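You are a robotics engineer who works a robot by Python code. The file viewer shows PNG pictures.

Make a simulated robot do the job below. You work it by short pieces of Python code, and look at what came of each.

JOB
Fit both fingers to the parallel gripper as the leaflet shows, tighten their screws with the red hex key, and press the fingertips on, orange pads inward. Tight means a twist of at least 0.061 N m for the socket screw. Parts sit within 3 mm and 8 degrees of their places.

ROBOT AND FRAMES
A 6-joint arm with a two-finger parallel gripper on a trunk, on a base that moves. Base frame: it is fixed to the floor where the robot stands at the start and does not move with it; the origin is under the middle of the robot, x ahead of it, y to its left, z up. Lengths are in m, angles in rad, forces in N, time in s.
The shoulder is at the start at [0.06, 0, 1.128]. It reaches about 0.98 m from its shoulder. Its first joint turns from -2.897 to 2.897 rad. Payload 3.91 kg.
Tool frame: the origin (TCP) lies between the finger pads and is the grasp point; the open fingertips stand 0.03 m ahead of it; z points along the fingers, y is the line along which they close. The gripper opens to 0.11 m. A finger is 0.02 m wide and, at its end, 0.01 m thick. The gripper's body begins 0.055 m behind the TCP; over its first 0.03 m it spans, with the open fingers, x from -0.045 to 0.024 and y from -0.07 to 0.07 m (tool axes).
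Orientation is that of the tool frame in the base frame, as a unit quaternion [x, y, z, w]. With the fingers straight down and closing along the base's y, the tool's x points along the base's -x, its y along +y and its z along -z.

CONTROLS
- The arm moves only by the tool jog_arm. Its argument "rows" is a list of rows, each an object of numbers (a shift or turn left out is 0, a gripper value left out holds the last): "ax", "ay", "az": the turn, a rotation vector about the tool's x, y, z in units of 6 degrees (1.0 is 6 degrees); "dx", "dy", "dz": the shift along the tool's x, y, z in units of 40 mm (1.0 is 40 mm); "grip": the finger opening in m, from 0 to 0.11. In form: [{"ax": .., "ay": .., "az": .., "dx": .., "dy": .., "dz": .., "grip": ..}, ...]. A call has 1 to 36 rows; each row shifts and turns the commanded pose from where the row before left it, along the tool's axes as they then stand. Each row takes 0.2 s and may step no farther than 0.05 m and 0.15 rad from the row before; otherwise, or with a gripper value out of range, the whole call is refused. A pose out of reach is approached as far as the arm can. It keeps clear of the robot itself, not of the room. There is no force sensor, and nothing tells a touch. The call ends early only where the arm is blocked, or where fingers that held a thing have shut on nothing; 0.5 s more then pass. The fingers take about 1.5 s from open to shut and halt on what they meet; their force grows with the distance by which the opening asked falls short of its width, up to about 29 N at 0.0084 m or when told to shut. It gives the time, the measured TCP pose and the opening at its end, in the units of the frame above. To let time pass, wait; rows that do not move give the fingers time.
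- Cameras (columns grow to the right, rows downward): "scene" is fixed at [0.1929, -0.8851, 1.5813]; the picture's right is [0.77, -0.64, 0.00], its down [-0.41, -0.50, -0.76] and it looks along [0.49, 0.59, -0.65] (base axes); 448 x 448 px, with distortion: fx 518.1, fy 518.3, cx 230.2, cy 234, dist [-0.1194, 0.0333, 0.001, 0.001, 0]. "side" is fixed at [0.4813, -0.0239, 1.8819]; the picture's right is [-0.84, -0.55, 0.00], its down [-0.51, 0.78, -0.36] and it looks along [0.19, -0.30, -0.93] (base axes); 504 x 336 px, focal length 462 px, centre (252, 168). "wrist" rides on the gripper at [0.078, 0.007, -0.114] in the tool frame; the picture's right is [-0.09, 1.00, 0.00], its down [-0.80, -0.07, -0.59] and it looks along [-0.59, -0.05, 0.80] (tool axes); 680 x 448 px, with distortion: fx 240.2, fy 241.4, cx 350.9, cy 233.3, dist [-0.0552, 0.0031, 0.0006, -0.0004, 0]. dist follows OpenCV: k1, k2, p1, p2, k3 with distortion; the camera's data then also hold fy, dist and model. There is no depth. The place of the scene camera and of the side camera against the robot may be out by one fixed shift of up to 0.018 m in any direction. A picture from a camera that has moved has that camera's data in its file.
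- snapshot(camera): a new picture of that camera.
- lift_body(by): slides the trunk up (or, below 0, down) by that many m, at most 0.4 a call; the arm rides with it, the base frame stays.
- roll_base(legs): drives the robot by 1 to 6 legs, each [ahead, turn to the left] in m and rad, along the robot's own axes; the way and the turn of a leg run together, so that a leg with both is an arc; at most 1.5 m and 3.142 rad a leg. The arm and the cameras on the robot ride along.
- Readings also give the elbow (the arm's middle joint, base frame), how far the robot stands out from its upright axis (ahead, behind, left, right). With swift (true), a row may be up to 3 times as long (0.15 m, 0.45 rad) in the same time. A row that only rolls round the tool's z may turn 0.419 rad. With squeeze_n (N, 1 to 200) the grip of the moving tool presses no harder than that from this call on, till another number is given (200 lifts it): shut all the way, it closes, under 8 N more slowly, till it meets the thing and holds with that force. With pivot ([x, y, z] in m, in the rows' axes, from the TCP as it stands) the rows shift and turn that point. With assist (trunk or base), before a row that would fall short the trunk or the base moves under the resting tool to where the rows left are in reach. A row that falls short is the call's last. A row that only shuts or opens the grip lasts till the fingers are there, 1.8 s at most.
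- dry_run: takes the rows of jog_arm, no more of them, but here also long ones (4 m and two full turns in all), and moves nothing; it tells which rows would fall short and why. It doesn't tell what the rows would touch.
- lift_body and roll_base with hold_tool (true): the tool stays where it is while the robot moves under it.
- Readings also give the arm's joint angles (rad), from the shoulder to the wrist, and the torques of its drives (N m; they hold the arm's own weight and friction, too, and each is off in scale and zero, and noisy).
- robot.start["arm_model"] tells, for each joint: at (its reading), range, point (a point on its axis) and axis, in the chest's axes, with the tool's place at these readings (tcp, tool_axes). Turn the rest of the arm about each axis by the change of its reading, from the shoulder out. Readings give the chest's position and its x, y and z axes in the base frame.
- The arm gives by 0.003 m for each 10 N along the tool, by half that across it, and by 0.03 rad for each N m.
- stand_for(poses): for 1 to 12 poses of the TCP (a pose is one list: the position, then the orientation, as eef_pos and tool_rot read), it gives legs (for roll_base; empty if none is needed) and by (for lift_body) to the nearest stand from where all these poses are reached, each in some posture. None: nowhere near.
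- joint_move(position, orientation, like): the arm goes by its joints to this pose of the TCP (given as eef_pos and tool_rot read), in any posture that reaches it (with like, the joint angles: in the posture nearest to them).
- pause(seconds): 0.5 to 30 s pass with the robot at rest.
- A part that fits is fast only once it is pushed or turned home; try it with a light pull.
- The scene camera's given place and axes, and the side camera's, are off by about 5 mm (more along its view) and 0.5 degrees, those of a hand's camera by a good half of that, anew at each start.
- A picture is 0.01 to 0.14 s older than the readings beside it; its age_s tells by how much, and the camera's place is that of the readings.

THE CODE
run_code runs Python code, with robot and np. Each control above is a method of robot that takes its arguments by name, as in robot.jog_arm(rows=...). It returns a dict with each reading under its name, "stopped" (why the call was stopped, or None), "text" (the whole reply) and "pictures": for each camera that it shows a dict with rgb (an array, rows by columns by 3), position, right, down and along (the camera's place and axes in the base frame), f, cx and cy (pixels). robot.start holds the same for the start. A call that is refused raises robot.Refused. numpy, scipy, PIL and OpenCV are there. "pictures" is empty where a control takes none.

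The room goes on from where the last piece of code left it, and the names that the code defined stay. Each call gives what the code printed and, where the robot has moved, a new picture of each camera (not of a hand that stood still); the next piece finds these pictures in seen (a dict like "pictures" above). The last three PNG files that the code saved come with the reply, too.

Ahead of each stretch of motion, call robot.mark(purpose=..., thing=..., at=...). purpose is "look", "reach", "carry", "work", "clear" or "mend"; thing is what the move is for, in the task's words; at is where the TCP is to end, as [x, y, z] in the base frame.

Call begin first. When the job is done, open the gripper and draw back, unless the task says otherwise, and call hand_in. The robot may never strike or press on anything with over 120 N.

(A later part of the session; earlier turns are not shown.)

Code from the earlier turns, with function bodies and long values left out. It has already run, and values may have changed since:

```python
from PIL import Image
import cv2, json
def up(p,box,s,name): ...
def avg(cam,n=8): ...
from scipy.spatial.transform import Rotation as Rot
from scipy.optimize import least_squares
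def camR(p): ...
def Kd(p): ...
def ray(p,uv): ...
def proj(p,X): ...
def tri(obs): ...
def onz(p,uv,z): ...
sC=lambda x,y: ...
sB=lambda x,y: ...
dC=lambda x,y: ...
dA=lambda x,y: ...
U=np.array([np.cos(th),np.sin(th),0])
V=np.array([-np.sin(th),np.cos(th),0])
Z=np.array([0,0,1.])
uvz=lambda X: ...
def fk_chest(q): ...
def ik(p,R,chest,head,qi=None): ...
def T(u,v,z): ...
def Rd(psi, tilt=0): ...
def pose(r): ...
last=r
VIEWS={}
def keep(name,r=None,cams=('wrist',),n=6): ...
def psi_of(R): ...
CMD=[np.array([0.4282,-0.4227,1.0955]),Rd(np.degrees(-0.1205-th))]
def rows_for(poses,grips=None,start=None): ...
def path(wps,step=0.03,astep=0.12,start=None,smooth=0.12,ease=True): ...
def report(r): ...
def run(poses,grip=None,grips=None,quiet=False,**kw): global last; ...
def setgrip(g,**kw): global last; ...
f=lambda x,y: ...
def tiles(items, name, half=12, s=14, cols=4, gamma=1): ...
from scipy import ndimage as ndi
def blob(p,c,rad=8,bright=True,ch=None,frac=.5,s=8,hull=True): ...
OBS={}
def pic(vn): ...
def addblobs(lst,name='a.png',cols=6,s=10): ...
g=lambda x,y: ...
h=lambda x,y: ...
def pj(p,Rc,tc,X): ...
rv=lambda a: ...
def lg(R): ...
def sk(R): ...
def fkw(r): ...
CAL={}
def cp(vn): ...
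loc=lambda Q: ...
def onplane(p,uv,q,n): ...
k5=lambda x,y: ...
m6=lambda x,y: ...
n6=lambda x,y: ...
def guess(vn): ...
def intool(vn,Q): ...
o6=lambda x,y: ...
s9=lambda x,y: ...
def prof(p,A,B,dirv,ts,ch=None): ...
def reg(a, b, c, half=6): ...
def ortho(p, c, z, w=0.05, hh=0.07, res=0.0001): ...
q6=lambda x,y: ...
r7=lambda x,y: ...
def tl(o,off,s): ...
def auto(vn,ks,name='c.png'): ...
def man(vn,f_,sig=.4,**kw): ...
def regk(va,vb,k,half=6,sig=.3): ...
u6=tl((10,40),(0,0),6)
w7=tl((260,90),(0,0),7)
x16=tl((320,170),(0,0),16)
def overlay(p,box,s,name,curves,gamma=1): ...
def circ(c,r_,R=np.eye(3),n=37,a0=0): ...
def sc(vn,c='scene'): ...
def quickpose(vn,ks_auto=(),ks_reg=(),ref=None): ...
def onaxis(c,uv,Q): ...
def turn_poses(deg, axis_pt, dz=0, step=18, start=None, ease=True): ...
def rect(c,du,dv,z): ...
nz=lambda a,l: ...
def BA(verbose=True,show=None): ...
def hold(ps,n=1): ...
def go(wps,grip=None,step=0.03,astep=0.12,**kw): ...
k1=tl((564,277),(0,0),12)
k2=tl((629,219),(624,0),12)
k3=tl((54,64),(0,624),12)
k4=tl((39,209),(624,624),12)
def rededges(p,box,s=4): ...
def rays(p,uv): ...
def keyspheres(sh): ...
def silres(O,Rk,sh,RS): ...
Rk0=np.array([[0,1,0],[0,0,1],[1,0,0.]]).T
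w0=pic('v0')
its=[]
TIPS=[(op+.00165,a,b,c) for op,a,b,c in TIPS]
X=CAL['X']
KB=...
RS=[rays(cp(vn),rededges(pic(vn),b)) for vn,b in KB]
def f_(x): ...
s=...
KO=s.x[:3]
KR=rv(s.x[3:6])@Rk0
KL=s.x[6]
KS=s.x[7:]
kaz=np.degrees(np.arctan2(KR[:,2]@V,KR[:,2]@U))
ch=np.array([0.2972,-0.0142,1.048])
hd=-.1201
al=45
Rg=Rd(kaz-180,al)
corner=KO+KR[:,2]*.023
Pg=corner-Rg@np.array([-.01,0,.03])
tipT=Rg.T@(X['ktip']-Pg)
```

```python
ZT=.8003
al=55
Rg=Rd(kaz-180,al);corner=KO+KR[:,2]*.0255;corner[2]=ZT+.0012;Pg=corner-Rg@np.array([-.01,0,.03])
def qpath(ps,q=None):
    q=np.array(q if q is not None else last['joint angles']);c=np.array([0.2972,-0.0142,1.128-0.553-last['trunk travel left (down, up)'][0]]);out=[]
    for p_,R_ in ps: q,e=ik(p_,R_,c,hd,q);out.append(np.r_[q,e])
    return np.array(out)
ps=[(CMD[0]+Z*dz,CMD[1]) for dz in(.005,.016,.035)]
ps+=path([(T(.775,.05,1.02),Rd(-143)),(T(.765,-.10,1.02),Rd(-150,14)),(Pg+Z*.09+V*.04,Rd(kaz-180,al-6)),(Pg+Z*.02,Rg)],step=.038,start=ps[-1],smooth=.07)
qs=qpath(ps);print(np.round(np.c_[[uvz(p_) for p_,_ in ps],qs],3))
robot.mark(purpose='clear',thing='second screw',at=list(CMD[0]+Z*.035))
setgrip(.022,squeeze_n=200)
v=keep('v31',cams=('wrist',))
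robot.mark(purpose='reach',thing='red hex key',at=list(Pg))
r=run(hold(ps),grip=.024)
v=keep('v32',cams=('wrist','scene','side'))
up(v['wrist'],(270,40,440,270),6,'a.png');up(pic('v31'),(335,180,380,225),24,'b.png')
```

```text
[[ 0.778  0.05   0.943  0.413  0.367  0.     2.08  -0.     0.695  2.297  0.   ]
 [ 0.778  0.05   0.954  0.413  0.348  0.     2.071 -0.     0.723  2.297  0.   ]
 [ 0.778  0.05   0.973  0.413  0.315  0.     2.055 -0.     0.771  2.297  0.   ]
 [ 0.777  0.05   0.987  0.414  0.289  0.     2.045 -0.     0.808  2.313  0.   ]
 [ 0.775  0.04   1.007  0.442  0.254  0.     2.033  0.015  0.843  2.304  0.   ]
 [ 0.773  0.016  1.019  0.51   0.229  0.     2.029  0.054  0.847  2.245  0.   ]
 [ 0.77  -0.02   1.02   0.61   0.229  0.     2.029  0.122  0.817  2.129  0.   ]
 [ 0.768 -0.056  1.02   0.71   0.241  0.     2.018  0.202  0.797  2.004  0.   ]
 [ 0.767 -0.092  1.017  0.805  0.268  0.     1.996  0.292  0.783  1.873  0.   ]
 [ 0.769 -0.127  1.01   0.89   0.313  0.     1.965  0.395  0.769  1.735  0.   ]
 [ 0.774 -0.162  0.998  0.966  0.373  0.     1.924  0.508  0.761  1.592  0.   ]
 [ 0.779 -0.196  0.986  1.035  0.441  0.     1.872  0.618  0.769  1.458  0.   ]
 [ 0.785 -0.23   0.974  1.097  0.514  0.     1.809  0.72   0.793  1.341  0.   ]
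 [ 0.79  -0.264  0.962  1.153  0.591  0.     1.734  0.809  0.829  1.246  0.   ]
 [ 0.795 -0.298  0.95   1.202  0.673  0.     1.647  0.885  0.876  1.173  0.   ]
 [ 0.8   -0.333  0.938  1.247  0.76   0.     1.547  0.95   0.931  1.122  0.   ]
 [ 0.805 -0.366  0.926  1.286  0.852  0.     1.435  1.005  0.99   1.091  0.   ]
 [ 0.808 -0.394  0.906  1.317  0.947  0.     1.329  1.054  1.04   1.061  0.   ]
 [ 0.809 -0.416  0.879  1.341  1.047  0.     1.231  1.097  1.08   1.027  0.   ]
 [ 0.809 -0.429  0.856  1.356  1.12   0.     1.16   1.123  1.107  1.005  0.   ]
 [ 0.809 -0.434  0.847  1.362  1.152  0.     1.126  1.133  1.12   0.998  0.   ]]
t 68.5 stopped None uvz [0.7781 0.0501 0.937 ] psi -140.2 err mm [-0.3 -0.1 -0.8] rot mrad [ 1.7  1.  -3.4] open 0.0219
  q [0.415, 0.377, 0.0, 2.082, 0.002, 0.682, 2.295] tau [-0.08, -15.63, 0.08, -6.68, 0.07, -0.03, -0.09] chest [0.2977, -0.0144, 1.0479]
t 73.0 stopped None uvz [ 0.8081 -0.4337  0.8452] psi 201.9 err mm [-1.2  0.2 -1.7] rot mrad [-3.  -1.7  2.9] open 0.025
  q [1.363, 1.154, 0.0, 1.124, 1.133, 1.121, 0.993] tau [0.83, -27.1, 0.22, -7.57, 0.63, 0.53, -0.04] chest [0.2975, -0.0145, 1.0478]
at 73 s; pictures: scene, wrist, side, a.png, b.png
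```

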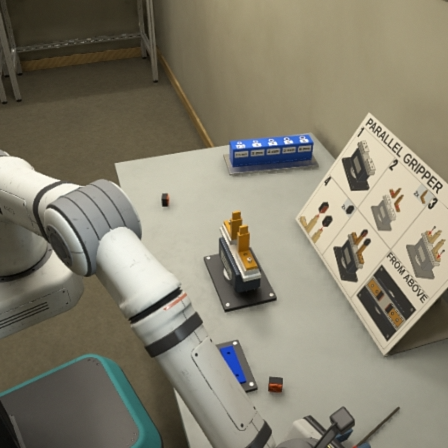

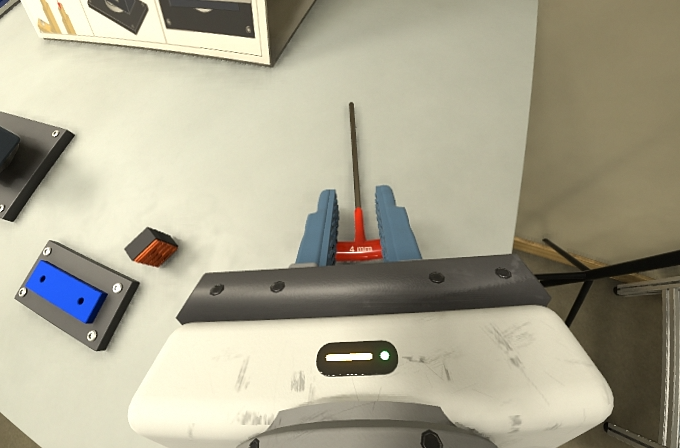

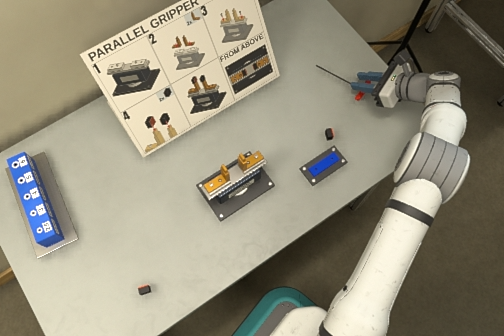

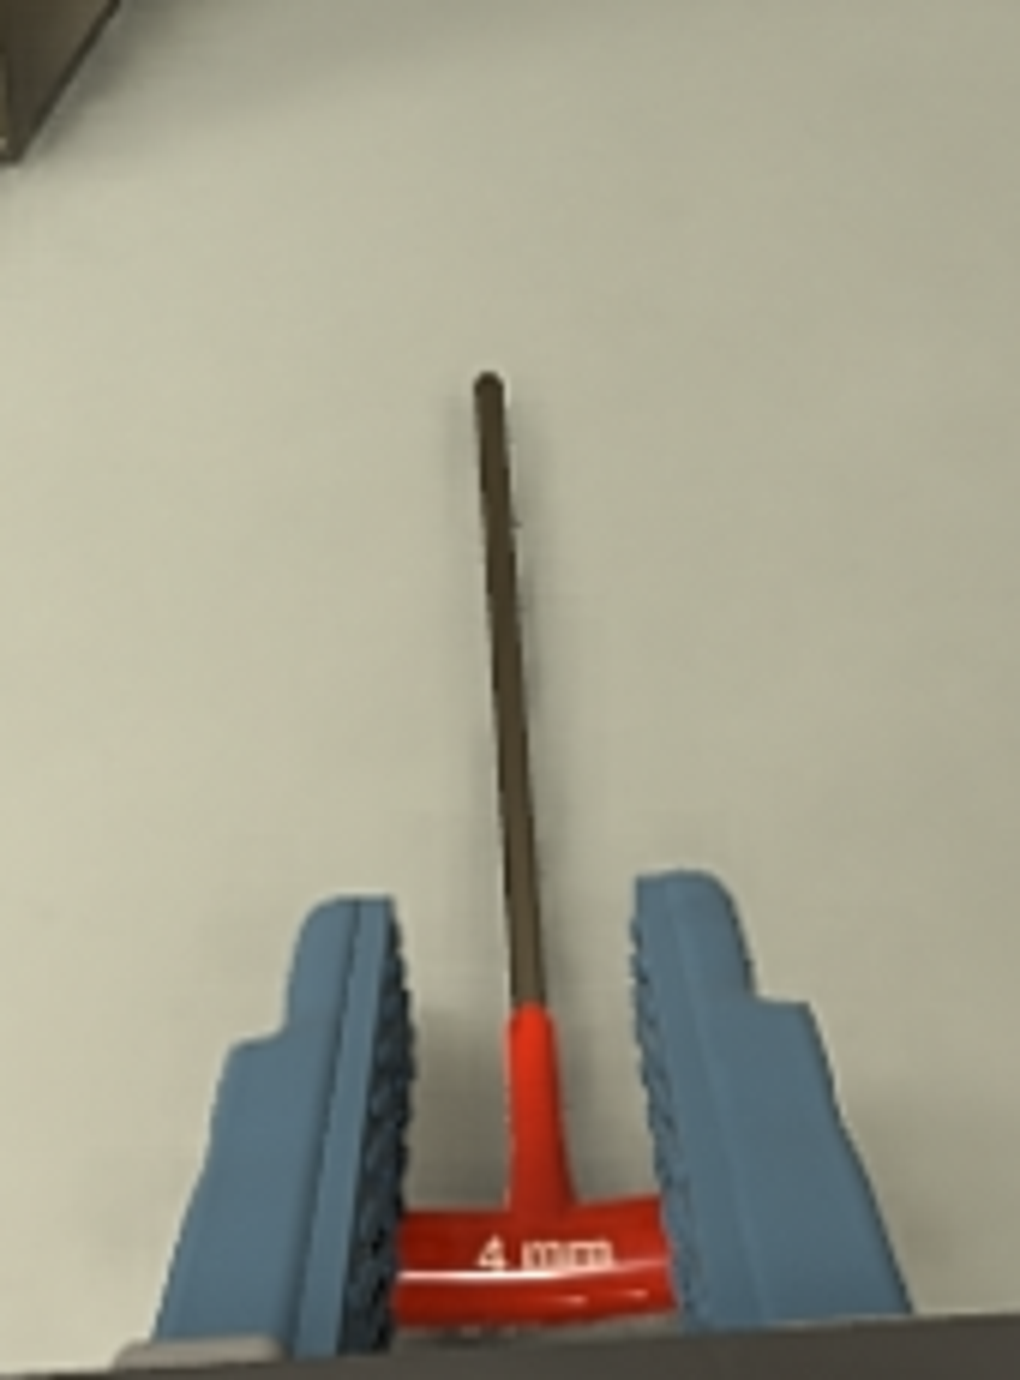

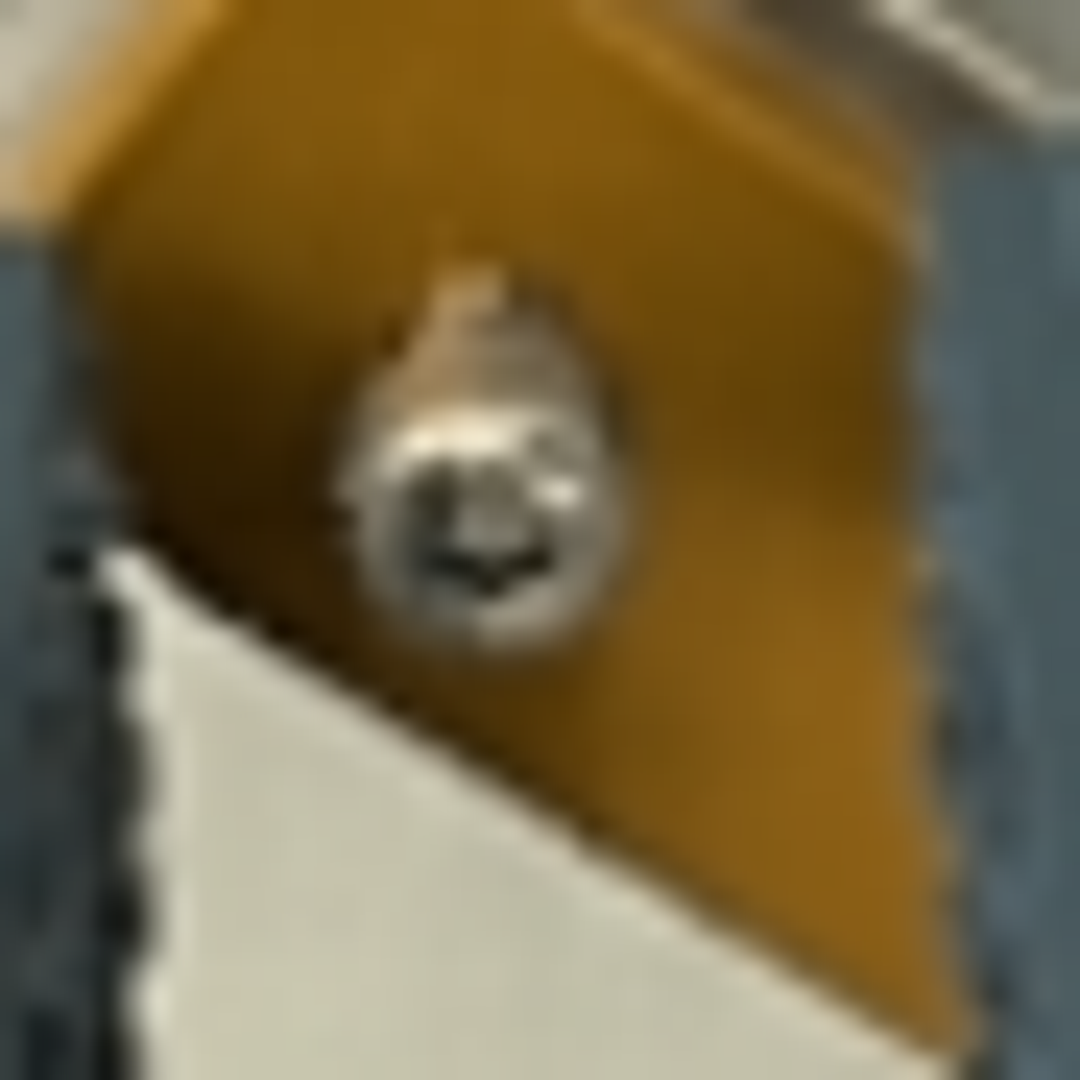

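```python
c6=tl((270,40),(0,0),6)
auto('v32',['sp1','sp2','sp3','sp4','plate3']);man('v32',c6,.3,ktip=(488,384),kneck=(531,1011))
man('v18',tl((0,70),(0,0),12),.6,kneck=(212,785));man('v27',tl((115,255),(0,0),14),.6,kneck=(835,600));man('v30',k1,.5,kneck=(472,200));man('v16',u6,.5,kneck=(316,1099));man('v1',tl((0,30),(0,0),8),.5,kneck=(322,424))
BA(0);X=CAL['X'];print(CAL['x'][:6]*1e3,CAL['x'][30:34]*1e3,uvz(X['ktip']),uvz(X['kneck']),uvz(X['tRbot']),uvz(X['sp3']))
p,R=CAL['tool']['v32'];print(uvz(p-CMD[0])*1e3,uvz(sk(R@CMD[1].T))*1e3)
RS=[rays(cp(vn),rededges(pic(vn),b)) for vn,b in KB+[('v32',(342,200,377,264))]]
def f_(x):
    Rk=rv(x[3:6])@Rk0;return np.r_[silres(x[:3],Rk,x[7:],RS),5*(x[:3]+Rk[:,2]*x[6]-X['ktip'])]*1e3
s=least_squares(f_,np.r_[X['ktip']+[-.143,0,.004],0,0,0,.143,.029,.002,.0075,.007,.029,.005,.004],loss='soft_l1',f_scale=.5,x_scale=.001)
KO=s.x[:3];KR=rv(s.x[3:6])@Rk0;KL=s.x[6];KS=s.x[7:];print(uvz(KO),KR[:,2],KL,KS*1e3,np.sqrt(np.mean(s.fun**2)))
print(intool('v32',KO)*1e3,intool('v32',X['kneck'])*1e3,intool('v32',X['ktip'])*1e3)
c=cp('v32')
for a,b,z in[((507,1030),(554,1027),.8056),((510,1150),(565,1146),.8063),((511,960),(543,958),.8054)]:print(np.linalg.norm(onz(c,c6(*a),z)-onz(c,c6(*b),z)),intool('v32',(onz(c,c6(*a),z)+onz(c,c6(*b),z))/2)*1e3)
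print('corner',uvz(p+R@np.array([-.0096,0,.03])),(p+R@np.array([-.0096,0,.03])-KO)@KR[:,2])
def keycurves(O,Rk):
    return [np.array([O,O+Rk[:,2]*KL]),circ(O+Rk[:,2]*KL,.0023,Rk,7)]+[circ(O+Rk[:,0]*y*KS[0]+Rk[:,2]*KS[1]*y*y,KS[2],Rk[:,[1,2,0]]) for y in(-1,-.35,.35,1)]
overlay(c,(310,90,410,270),7,'a.png',keycurves(KO,KR))
```

```text
[ 2.473  -2.6616 -2.6072  3.1034 -3.7246  0.8221] [-0.3536 -0.4529  0.0509 -0.2431] [ 0.9383 -0.3834  0.8022] [ 0.8349 -0.4246  0.8061] [ 0.7462 -0.2688  0.8006] [ 0.7154 -0.2646  0.8098]
[-0.7622 -0.6767 -0.8748] [-0.1596 -0.7776  1.7229]
[ 0.8033 -0.4366  0.8075] [ 0.9993 -0.0117 -0.0367] 0.14521353030623496 [28.5806  2.0803  6.9031  6.6378 31.7519  3.5738  2.676 ] 0.41641919293505647
[-34.7384  -0.1046  17.5448] [-16.5911   0.358   46.0292] [ 44.0695  -0.0445 139.5136]
0.006127320822514622 [-18.0343   0.1167  44.7521]
0.006945114624562415 [-26.9745   0.0791  30.7445]
0.004248856665668647 [-12.4328   0.2233  53.1123]
corner [ 0.8263 -0.4276  0.821 ] 0.024102263154912235
at 73 s; pictures: c.png, a.png
```

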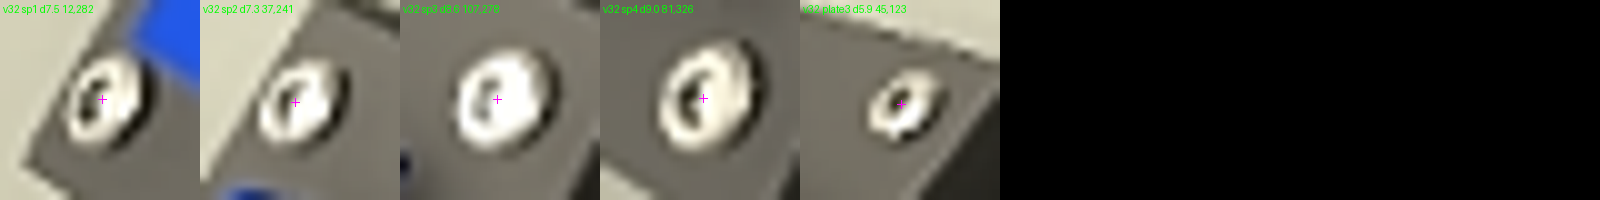

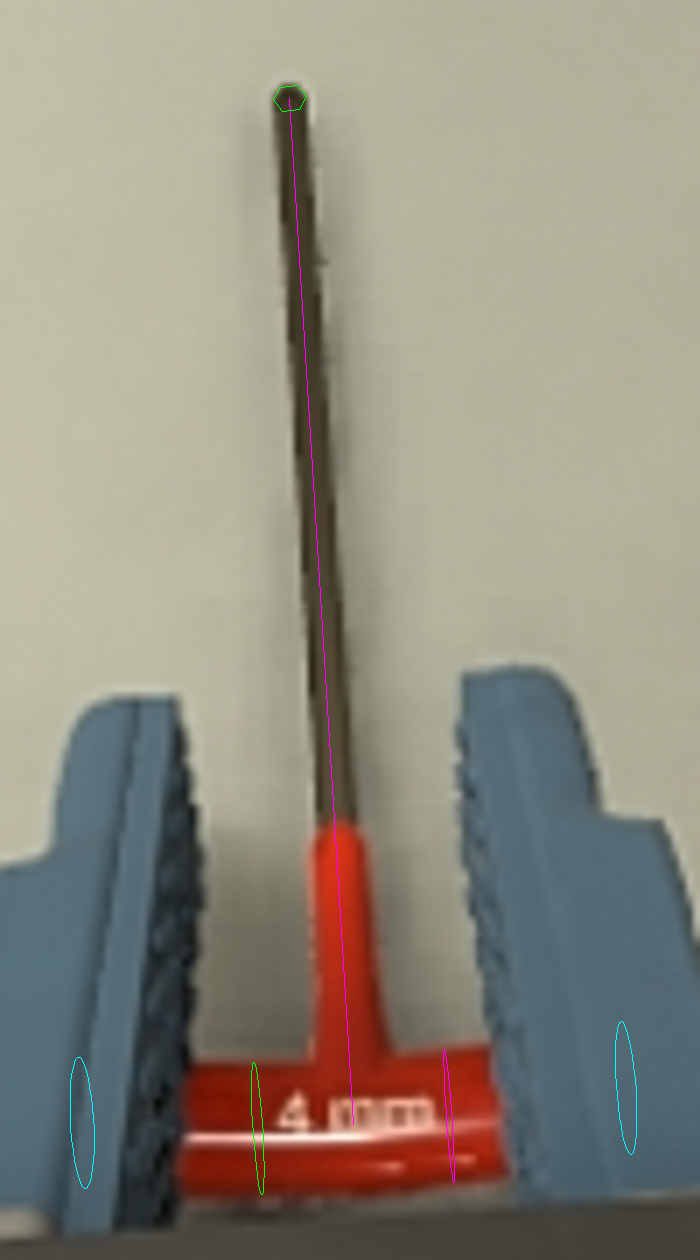

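```python
G=CMD[0]-Z*.0196+KR[:,2]*.0003*np.array([1,1,0])+CMD[1][:,1]*.0003
r=go([(G,CMD[1])],step=.007,grip=.018)
r=setgrip(0.0)
v=keep('v33',cams=('wrist','scene','side'));v['contact']=True
p,R=quickpose('v33',['sp2','sp3','sp4','plate3']);print('corner',uvz(p+R@np.array([-.0096,0,.03])))
overlay(cp('v33'),(310,60,410,270),6,'a.png',keycurves(KO,KR))
```

```text
t 74.5 stopped None uvz [ 0.8078 -0.4355  0.8269] psi 201.9 err mm [-1.8 -1.3 -0.4] rot mrad [-3.  -1.7  2.9] open 0.0179
  q [1.363, 1.19, 0.0, 1.107, 1.141, 1.114, 0.976] tau [-0.17, -27.49, 0.07, -7.63, 0.77, 0.44, -0.08] chest [0.2975, -0.0143, 1.0478]
t 75.3 stopped None uvz [ 0.8079 -0.4355  0.8265] psi 201.9 err mm [-1.7 -1.4 -0.8] rot mrad [-3.  -1.7  2.9] open 0.0056
  q [1.363, 1.19, 0.0, 1.107, 1.141, 1.114, 0.976] tau [-0.11, -28.04, -0.35, -7.68, 0.73, 0.47, -0.01] chest [0.2975, -0.0143, 1.0478]
v33 pose [ 0.8088 -0.4352  0.8266] vs cmd mm [-0.89 -1.04 -0.65] mrad [-1.6 -2.2  1.6] maxres 21.7
corner [ 0.8265 -0.4282  0.8016]
at 75 s; pictures: scene, wrist, side, c.png, a.png
```

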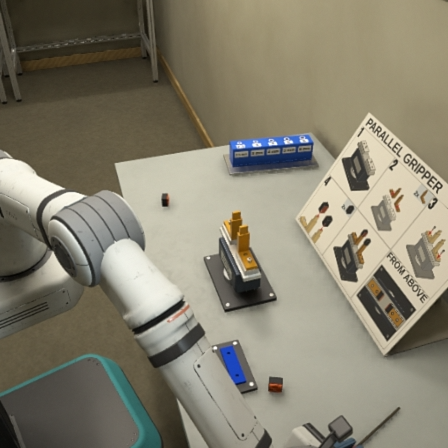

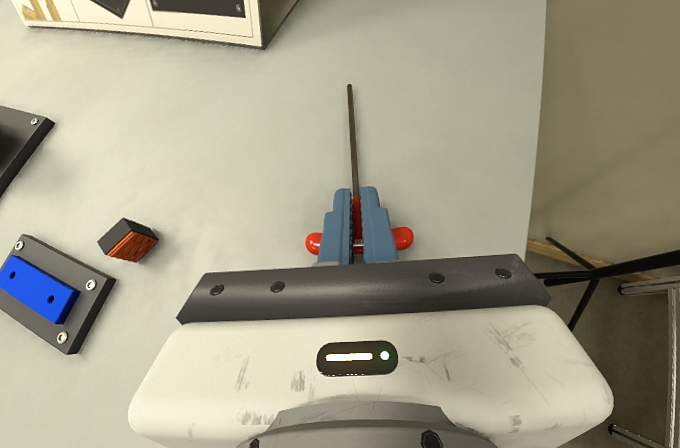

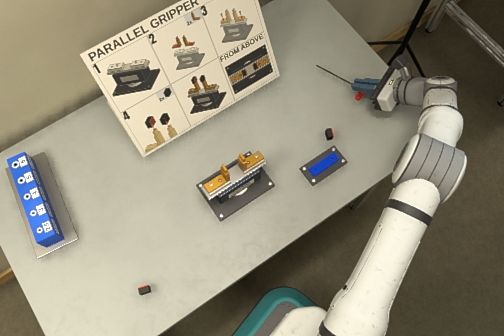

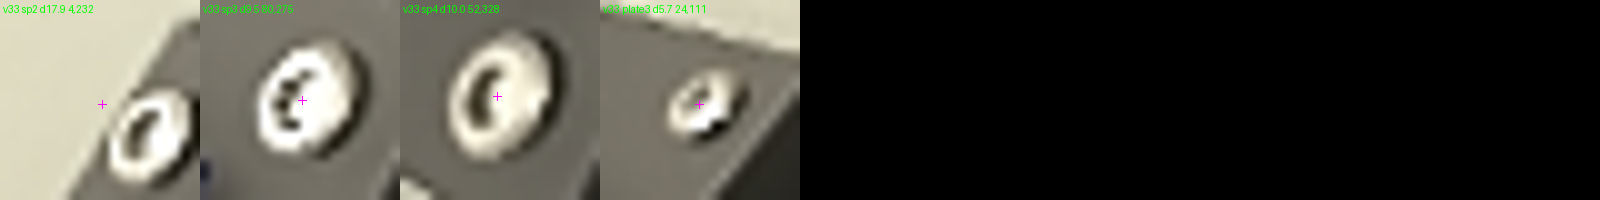

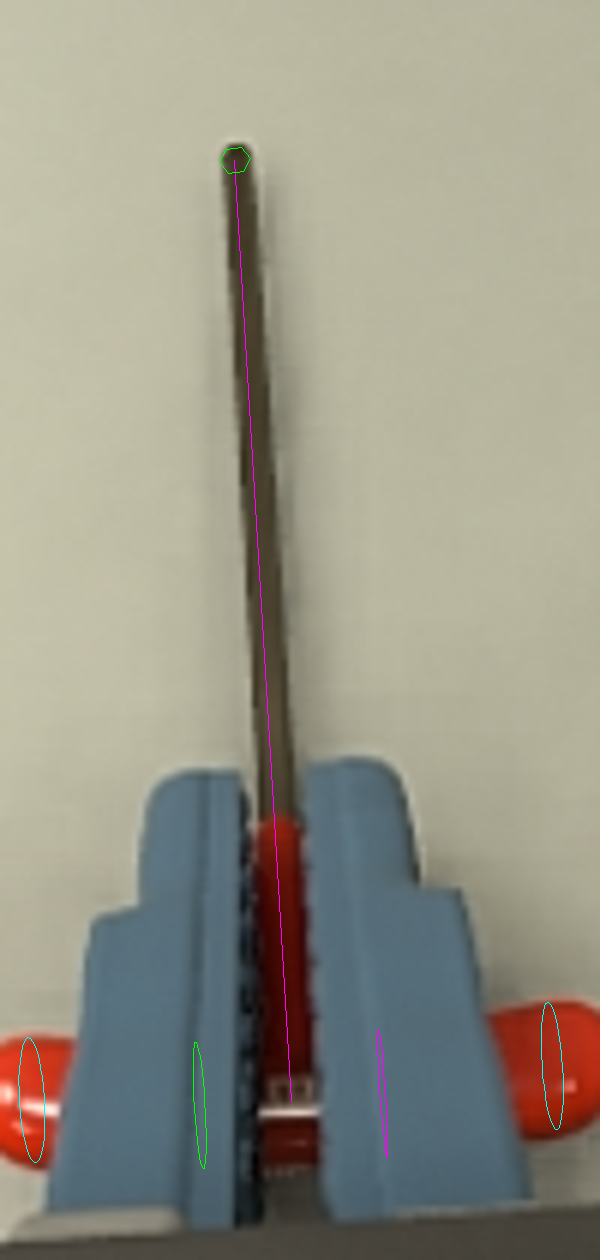

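```python
OBS['v33','sp2']=np.array((4+15.0,232+13.6));p,R=quickpose('v33')
PICK=(CMD[0].copy(),CMD[1].copy());KO0,KR0=KO.copy(),KR.copy()
KOt=R.T@(KO-p);KRt=R.T@KR;tipT=KOt+KRt[:,2]*KL;print(KOt*1e3,KRt[:,2],tipT*1e3)
tilt=np.degrees(np.arctan2(KRt[0,2],KRt[2,2]));print(tilt)
Rr=Rd(23,-tilt);print(Rr@KRt[:,2])
Pr=X['h4']-Rr@tipT
def fkq(q,cz=None):
    a,B=fk_chest(q);C=rv([0,0,hd]);return C@a+np.array([0.2972,-0.0142,cz or 1.128-0.553-last['trunk travel left (down, up)'][0]]),Rot.from_matrix(C@B).as_matrix()
from scipy.interpolate import CubicSpline
def jspline(qs,n=12):
    qs=np.array(qs);s=np.r_[0,np.cumsum(np.linalg.norm(np.diff(qs,axis=0),axis=1))];cs_=CubicSpline(s,qs,bc_type='natural')
    return [fkq(cs_(t)) for t in np.linspace(0,s[-1],n+1)]
qa=qpath([(CMD[0]+Z*.06,CMD[1])])[0,:7];qb=ik(Pr+Z*.06-V*.012,Rr,ch,hd,[-.1,.6,0,1.6,0,.3,0])[0];print(qa,qb)
wps=jspline([qa,[.95,.38,0,1.72,.42,.72,.42],[.45,.2,0,1.9,.1,.45,.1],qb])+[(Pr+Z*.04,Rr),(Pr+Z*.015,Rr)]
ps=[(CMD[0]+Z*dz,CMD[1]) for dz in(.003,.010)]
ps+=path(wps,step=.04,astep=.13,start=ps[-1],smooth=.04)
qs=qpath(ps);print(np.round(np.c_[[uvz(p_) for p_,_ in ps],[uvz(p_+R_@tipT) for p_,R_ in ps],qs],3))
print(robot.dry_run(rows=rows_for(ps)[:36])['text'])
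```

```text
v33 pose [ 0.8089 -0.4354  0.8268] vs cmd mm [-0.75 -1.26 -0.48] mrad [-1.1 -1.7  1.6] maxres 1.5
[-19.0614  -0.969    6.4491] [ 0.5422 -0.0004  0.8403] [ 59.6665  -1.034  128.4691]
32.8303061774384
[ 0.     -0.0004 -1.    ]
[1.3618 1.0847 0.     1.1454 1.1123 1.1401 1.0459] [-0.1257  0.5681  0.      1.4518  0.0087  0.5489 -0.0146]
[[ 0.81  -0.434  0.83   0.939 -0.382  0.805  1.362  1.183  0.     1.111  1.14   1.113  0.982  0.   ]
 [ 0.81  -0.434  0.837  0.939 -0.382  0.812  1.362  1.17   0.     1.117  1.137  1.115  0.989  0.   ]
 [ 0.81  -0.434  0.853  0.939 -0.382  0.828  1.362  1.143  0.     1.128  1.13   1.122  1.005  0.   ]
 [ 0.81  -0.43   0.878  0.938 -0.376  0.851  1.356  1.089  0.     1.156  1.103  1.123  1.01   0.   ]
 [ 0.811 -0.421  0.904  0.936 -0.363  0.871  1.341  1.022  0.     1.197  1.055  1.11   0.987  0.   ]
 [ 0.812 -0.409  0.925  0.932 -0.346  0.883  1.32   0.956  0.     1.245  0.995  1.083  0.938  0.   ]
 [ 0.812 -0.395  0.943  0.926 -0.327  0.892  1.296  0.89   0.     1.295  0.934  1.051  0.885  0.   ]
 [ 0.813 -0.38   0.961  0.92  -0.309  0.901  1.271  0.826  0.     1.344  0.875  1.02   0.831  0.   ]
 [ 0.813 -0.364  0.978  0.913 -0.291  0.909  1.243  0.764  0.     1.392  0.816  0.987  0.779  0.   ]
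 [ 0.814 -0.347  0.993  0.906 -0.273  0.916  1.214  0.705  0.     1.44   0.759  0.955  0.727  0.   ]
 [ 0.815 -0.33   1.008  0.9   -0.256  0.922  1.181  0.648  0.     1.486  0.704  0.921  0.677  0.   ]
 [ 0.817 -0.311  1.021  0.894 -0.238  0.927  1.146  0.593  0.     1.531  0.65   0.886  0.627  0.   ]
 [ 0.819 -0.292  1.032  0.889 -0.221  0.932  1.108  0.542  0.     1.575  0.599  0.851  0.579  0.   ]
 [ 0.822 -0.272  1.043  0.885 -0.203  0.936  1.067  0.493  0.     1.618  0.548  0.815  0.531  0.   ]
 [ 0.826 -0.25   1.053  0.881 -0.186  0.94   1.024  0.447  0.     1.66   0.5    0.778  0.484  0.   ]
 [ 0.831 -0.228  1.062  0.879 -0.168  0.943  0.977  0.404  0.     1.7    0.453  0.74   0.44   0.   ]
 [ 0.836 -0.205  1.07   0.879 -0.15   0.946  0.928  0.364  0.     1.739  0.408  0.702  0.395  0.   ]
 [ 0.841 -0.181  1.077  0.879 -0.132  0.949  0.877  0.327  0.     1.775  0.365  0.663  0.352  0.   ]
 [ 0.847 -0.156  1.083  0.881 -0.113  0.953  0.823  0.293  0.     1.809  0.322  0.625  0.311  0.   ]
 [ 0.854 -0.13   1.089  0.884 -0.092  0.956  0.767  0.263  0.     1.84   0.282  0.589  0.27   0.   ]
 [ 0.861 -0.103  1.094  0.889 -0.071  0.959  0.707  0.238  0.     1.866  0.242  0.554  0.232  0.   ]
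 [ 0.87  -0.074  1.099  0.896 -0.048  0.962  0.645  0.217  0.     1.887  0.204  0.521  0.195  0.   ]
 [ 0.879 -0.042  1.102  0.905 -0.022  0.965  0.579  0.205  0.     1.9    0.168  0.492  0.161  0.   ]
 [ 0.891 -0.009  1.106  0.916  0.007  0.967  0.509  0.2    0.     1.903  0.132  0.468  0.13   0.   ]
 [ 0.903  0.027  1.108  0.928  0.039  0.969  0.437  0.206  0.     1.894  0.101  0.451  0.101  0.   ]
 [ 0.917  0.063  1.109  0.942  0.073  0.97   0.368  0.222  0.     1.874  0.075  0.441  0.079  0.   ]
 [ 0.93   0.099  1.108  0.956  0.107  0.969  0.302  0.247  0.     1.843  0.055  0.44   0.06   0.   ]
 [ 0.943  0.136  1.106  0.969  0.142  0.967  0.239  0.279  0.     1.805  0.041  0.444  0.045  0.   ]
 [ 0.955  0.172  1.103  0.98   0.179  0.964  0.179  0.314  0.     1.762  0.029  0.452  0.033  0.   ]
 [ 0.966  0.209  1.099  0.99   0.215  0.959  0.122  0.354  0.     1.714  0.022  0.464  0.024  0.   ]
 [ 0.975  0.246  1.093  0.998  0.252  0.954  0.067  0.396  0.     1.664  0.016  0.478  0.015  0.   ]
 [ 0.982  0.283  1.087  1.003  0.29   0.947  0.013  0.439  0.     1.612  0.012  0.494  0.007  0.   ]
 [ 0.986  0.321  1.08   1.007  0.328  0.94  -0.04   0.483  0.     1.561  0.008  0.51   0.002  0.   ]
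 [ 0.989  0.357  1.07   1.009  0.364  0.93  -0.088  0.529  0.     1.51   0.004  0.522  0.001  0.   ]
 [ 0.991  0.386  1.053  1.01   0.393  0.913 -0.127  0.578  0.     1.473 -0.001  0.516  0.003  0.   ]
 [ 0.992  0.399  1.033  1.01   0.406  0.893 -0.144  0.612  0.     1.473 -0.012  0.484  0.019  0.   ]
 [ 0.992  0.399  1.021  1.01   0.406  0.881 -0.144  0.624  0.     1.485 -0.012  0.46   0.019  0.   ]]
every row is in reach
at 75 s; pictures: scene, wrist, side
```

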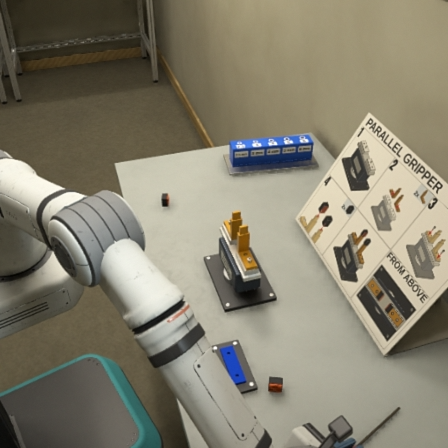

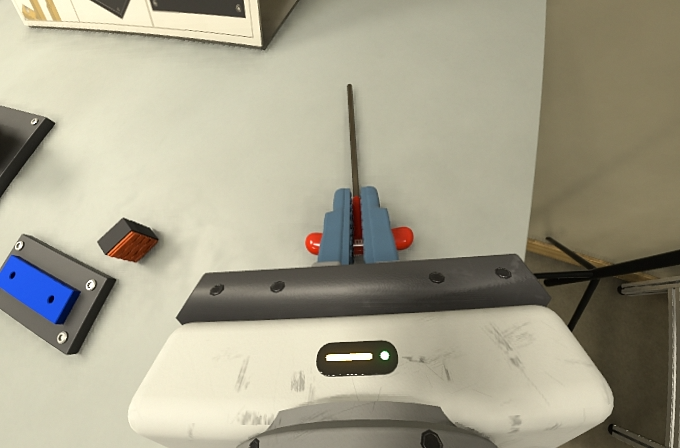

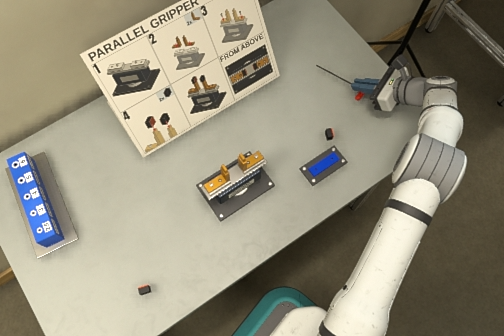

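```python
ps=[(CMD[0]+Z*dz,CMD[1]) for dz in(.003,.010)]
ps+=path(wps,step=.043,astep=.14,start=ps[-1],smooth=.04);print(len(ps))
CARRY=list(ps)
robot.mark(purpose='carry',thing='red hex key',at=list(Pr-Z*.05))
r=run(hold(ps))
v=keep('v34',cams=('wrist','scene','side'))
up(v['wrist'],(250,0,450,270),5,'a.png');up(v['scene'],(220,70,320,175),11,'b.png')
```

```text
34
t 82.9 stopped None uvz [0.9922 0.3974 1.0207] psi 22.7 err mm [ 0.2 -1.6 -0.5] rot mrad [ 4.8  1.  -2.1] open 0.0056
  q [-0.141, 0.623, 0.0, 1.489, -0.005, 0.456, 0.017] tau [0.05, -23.51, 0.02, -8.8, -0.07, -0.65, -0.01] chest [0.2977, -0.0142, 1.0478]
at 83 s; pictures: scene, wrist, side, a.png, b.png
```

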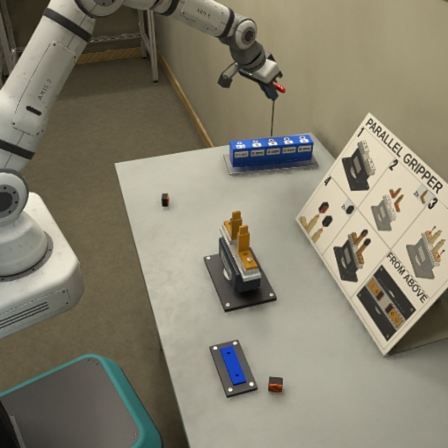

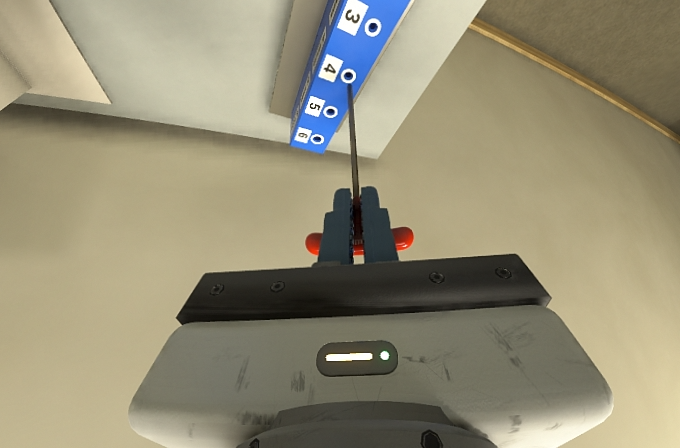

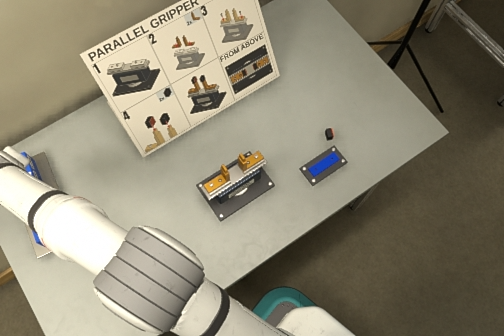

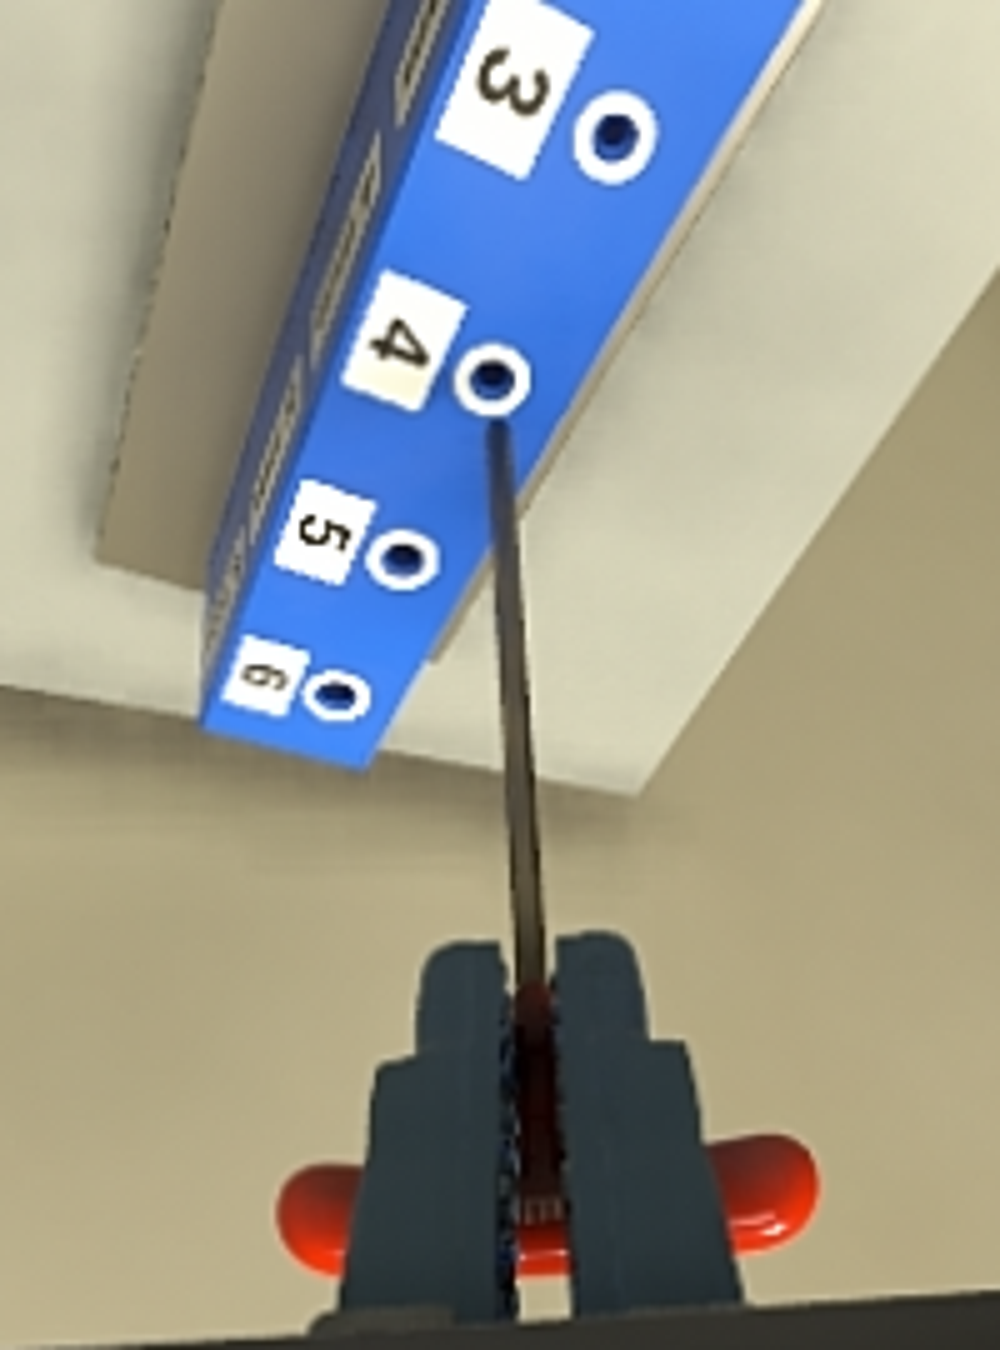

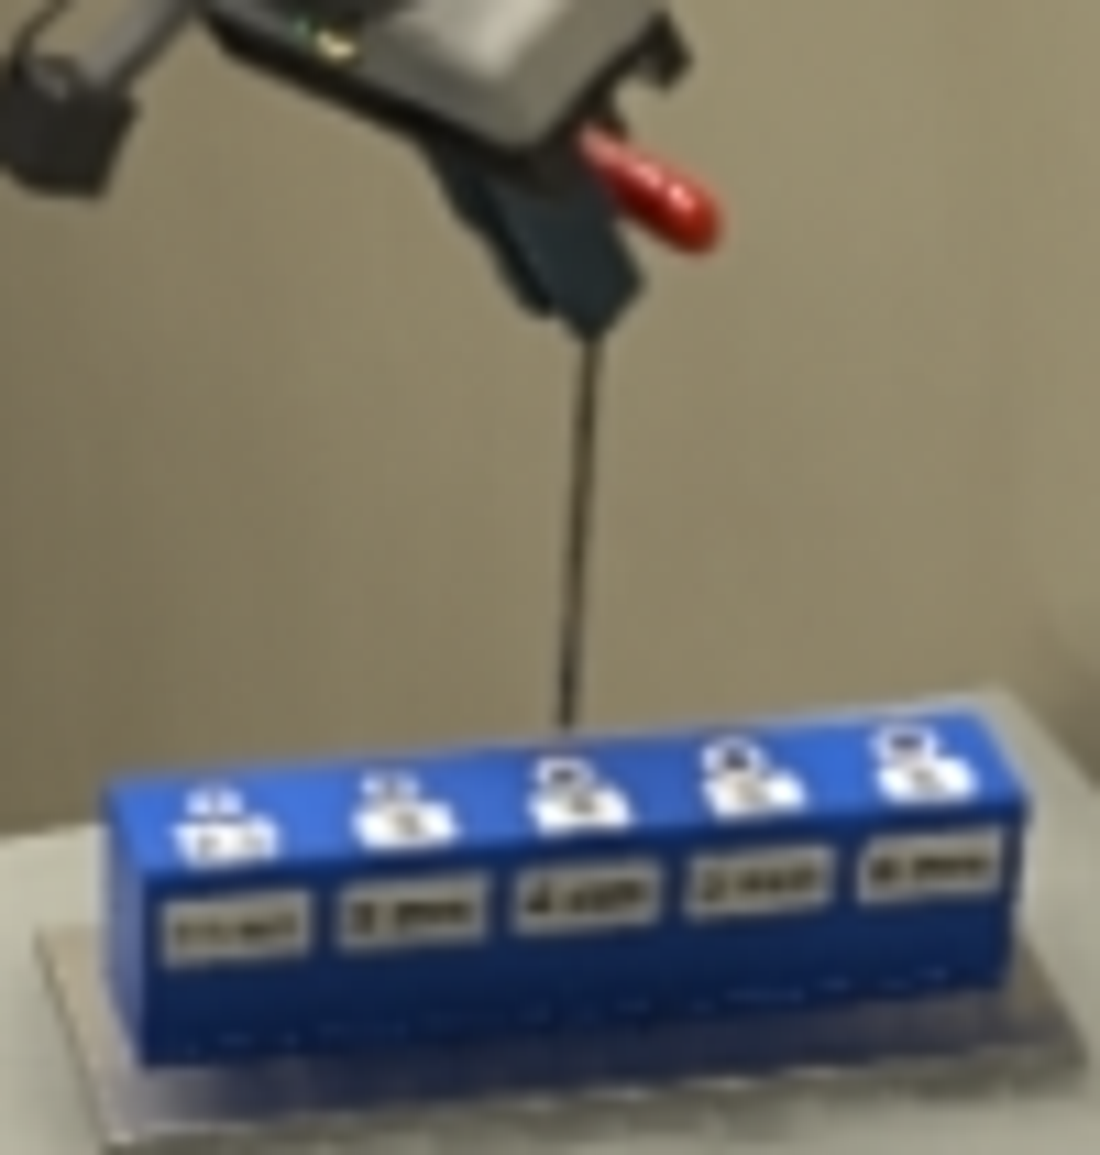

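```python
d5=tl((250,0),(0,0),5)
man('v34',d5,.2,h3=(615,137),h4=(492,380),h5=(403,560),h6=(337,695.5))
BA(0);X=CAL['X'];p,R=CAL['tool']['v34'];print(uvz(p-CMD[0])*1e3,uvz(sk(R@CMD[1].T))*1e3)
def shaftpts(c,A,B,n=25,hw=5,ch=None):
    a=np.asarray(c['rgb'],float);a=a.mean(2) if ch is None else a[...,ch]
    uv=proj(c,np.linspace(A,B,n));d=uv[-1]-uv[0];d/=np.linalg.norm(d);nn=np.array([-d[1],d[0]]);t=np.arange(-hw,hw+.01,.1);out=[]
    for q in uv:
        pr=ndi.map_coordinates(a,[q[1]+t*nn[1]-.5,q[0]+t*nn[0]-.5],order=1);i=np.argmin(ndi.gaussian_filter1d(pr,8));e=[]
        for side,bg in((pr[:i+1][::-1],pr[:8].mean()),(pr[i:],pr[-8:].mean())):
            lv=(bg+side.min())/2;j=np.nonzero(side<lv)[0]
            if not len(j) or j[-1]+1>=len(side): e=None;break
            j=j[-1];e.append((j+(lv-side[j])/(side[j+1]-side[j]))*.1)
        if e: out.append(np.r_[q+nn*(t[i]+(e[1]-e[0])/2),e[0]+e[1]])
    return np.array(out)
def fitline(sets,A,B):
    # shaft through A and B, each free across the shaft
    d=(B-A)/np.linalg.norm(B-A);e1=np.cross(d,V);e1/=np.linalg.norm(e1);e2=np.cross(d,e1);RSs=[(rays(c,uv[:,:2]),c['f']) for c,uv in sets]
    def ab(x): return A+e1*x[0]+e2*x[1],B+e1*x[2]+e2*x[3]
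    def f_(x):
        a,b=ab(x);out=[x/.01]
        for (o,v),f in RSs:
            n=np.cross(a-o,b-o);n/=np.linalg.norm(n);out.append(v@n*f/.15)
        return np.concatenate(out)
    s=least_squares(f_,np.zeros(4),x_scale=.001,loss='soft_l1');return (*ab(s.x),np.sqrt(np.mean(s.fun**2))*.15)
A=p+R@KOt;B=p+R@tipT;dd=(B-A)/KL
sets=[(cp('v34'),shaftpts(cp('v34'),A+dd*.04,A+dd*.105,hw=7,ch=0)),(sc('v34'),shaftpts(sc('v34'),A+dd*.05,A+dd*.14,hw=3.5))]
a,b,e=fitline(sets,A,B);print(uvz(A),uvz(B),'\n',uvz(a),uvz(b),e,'hole',uvz(X['h4']))
print(uvz(tri([(cp('v34'),d5(498,431)),(cp('scene'),(220+567/11,70+727/11))])[0]))
c=cp('v34');print(np.linalg.norm(onz(c,d5(467,380),X['h4'][2])-onz(c,d5(517,380),X['h4'][2])))
```

```text
[-0.1255 -1.1837 -0.6599] [ 5.0496  1.8175 -4.613 ]
[1.0102 0.4044 1.0255] [1.01   0.405  0.8803] 
 [1.0105 0.4053 1.0255] [1.0104 0.4059 0.8803] 0.07950516530135723 hole [1.01   0.4053 0.8658]
[1.0107 0.406  0.8782]
0.00910753465607975
at 83 s; pictures: none, as the robot has not moved
```

```python
P0=CMD[0]-U*.0004-V*.0006;R0=CMD[1];z0=.0145
r=run([(P0-Z*dz,R0) for dz in(.003,.009,.014,.018,.024,.032,.041,.049,.0545)])
def zerr(r): return ((np.array(r['eef_pos'])+fkw(r)[0])/2-CMD[0])[2]*1e3
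dep=.040;print(dep,zerr(r))
while dep<.0625 and zerr(r)<0.6 and r['joint torques'][1]<-22.5:
    dep+=.005;r=run([(P0-Z*(z0+dep),R0)]);print(dep,zerr(r))
v=keep('v35',cams=('wrist','scene'));v['contact']=True
up(v['wrist'],(250,0,450,270),5,'a.png');up(v['scene'],(220,70,320,175),11,'b.png')
```

```text
t 85.1 stopped None uvz [0.9913 0.3963 0.9668] psi 22.7 err mm [-0.2 -2.   0.1] rot mrad [ 4.8  1.  -2.1] open 0.0056
  q [-0.141, 0.689, 0.0, 1.532, -0.007, 0.344, 0.019] tau [0.39, -23.87, 0.38, -8.58, 0.06, -0.69, -0.07] chest [0.2976, -0.0142, 1.0478]
0.04 0.2844567726826286
t 85.7 stopped None uvz [0.9912 0.3973 0.9608] psi 22.7 err mm [-0.4 -1.1 -0.9] rot mrad [ 4.8  1.  -2.1] open 0.0056
  q [-0.141, 0.696, 0.0, 1.534, -0.009, 0.337, 0.021] tau [0.0, -23.81, 0.09, -8.63, 0.17, -0.81, -0.16] chest [0.2978, -0.0142, 1.0478]
0.045 -0.24658372093411263
t 86.3 stopped None uvz [0.9917 0.3975 0.9553] psi 22.7 err mm [ 0.2 -0.9 -1.4] rot mrad [ 4.8  1.  -2.1] open 0.0056
  q [-0.141, 0.703, 0.0, 1.539, -0.009, 0.325, 0.019] tau [-0.34, -23.85, 0.05, -8.14, 0.07, -0.81, 0.0] chest [0.2977, -0.0142, 1.0478]
0.049999999999999996 -0.8857761074980708
t 86.7 stopped None uvz [0.9913 0.3971 0.9537] psi 22.6 err mm [-0.2 -1.2  2. ] rot mrad [ 5.3 -3.6 -4.6] open 0.0056
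  q [-0.141, 0.705, 0.0, 1.541, -0.009, 0.318, 0.021] tau [-0.04, -19.73, 0.04, -6.66, 0.09, -0.37, -0.07] chest [0.2972, -0.0142, 1.0479]
0.05499999999999999 2.5683789433117443
at 87 s; pictures: scene, wrist, side, a.png, b.png
```

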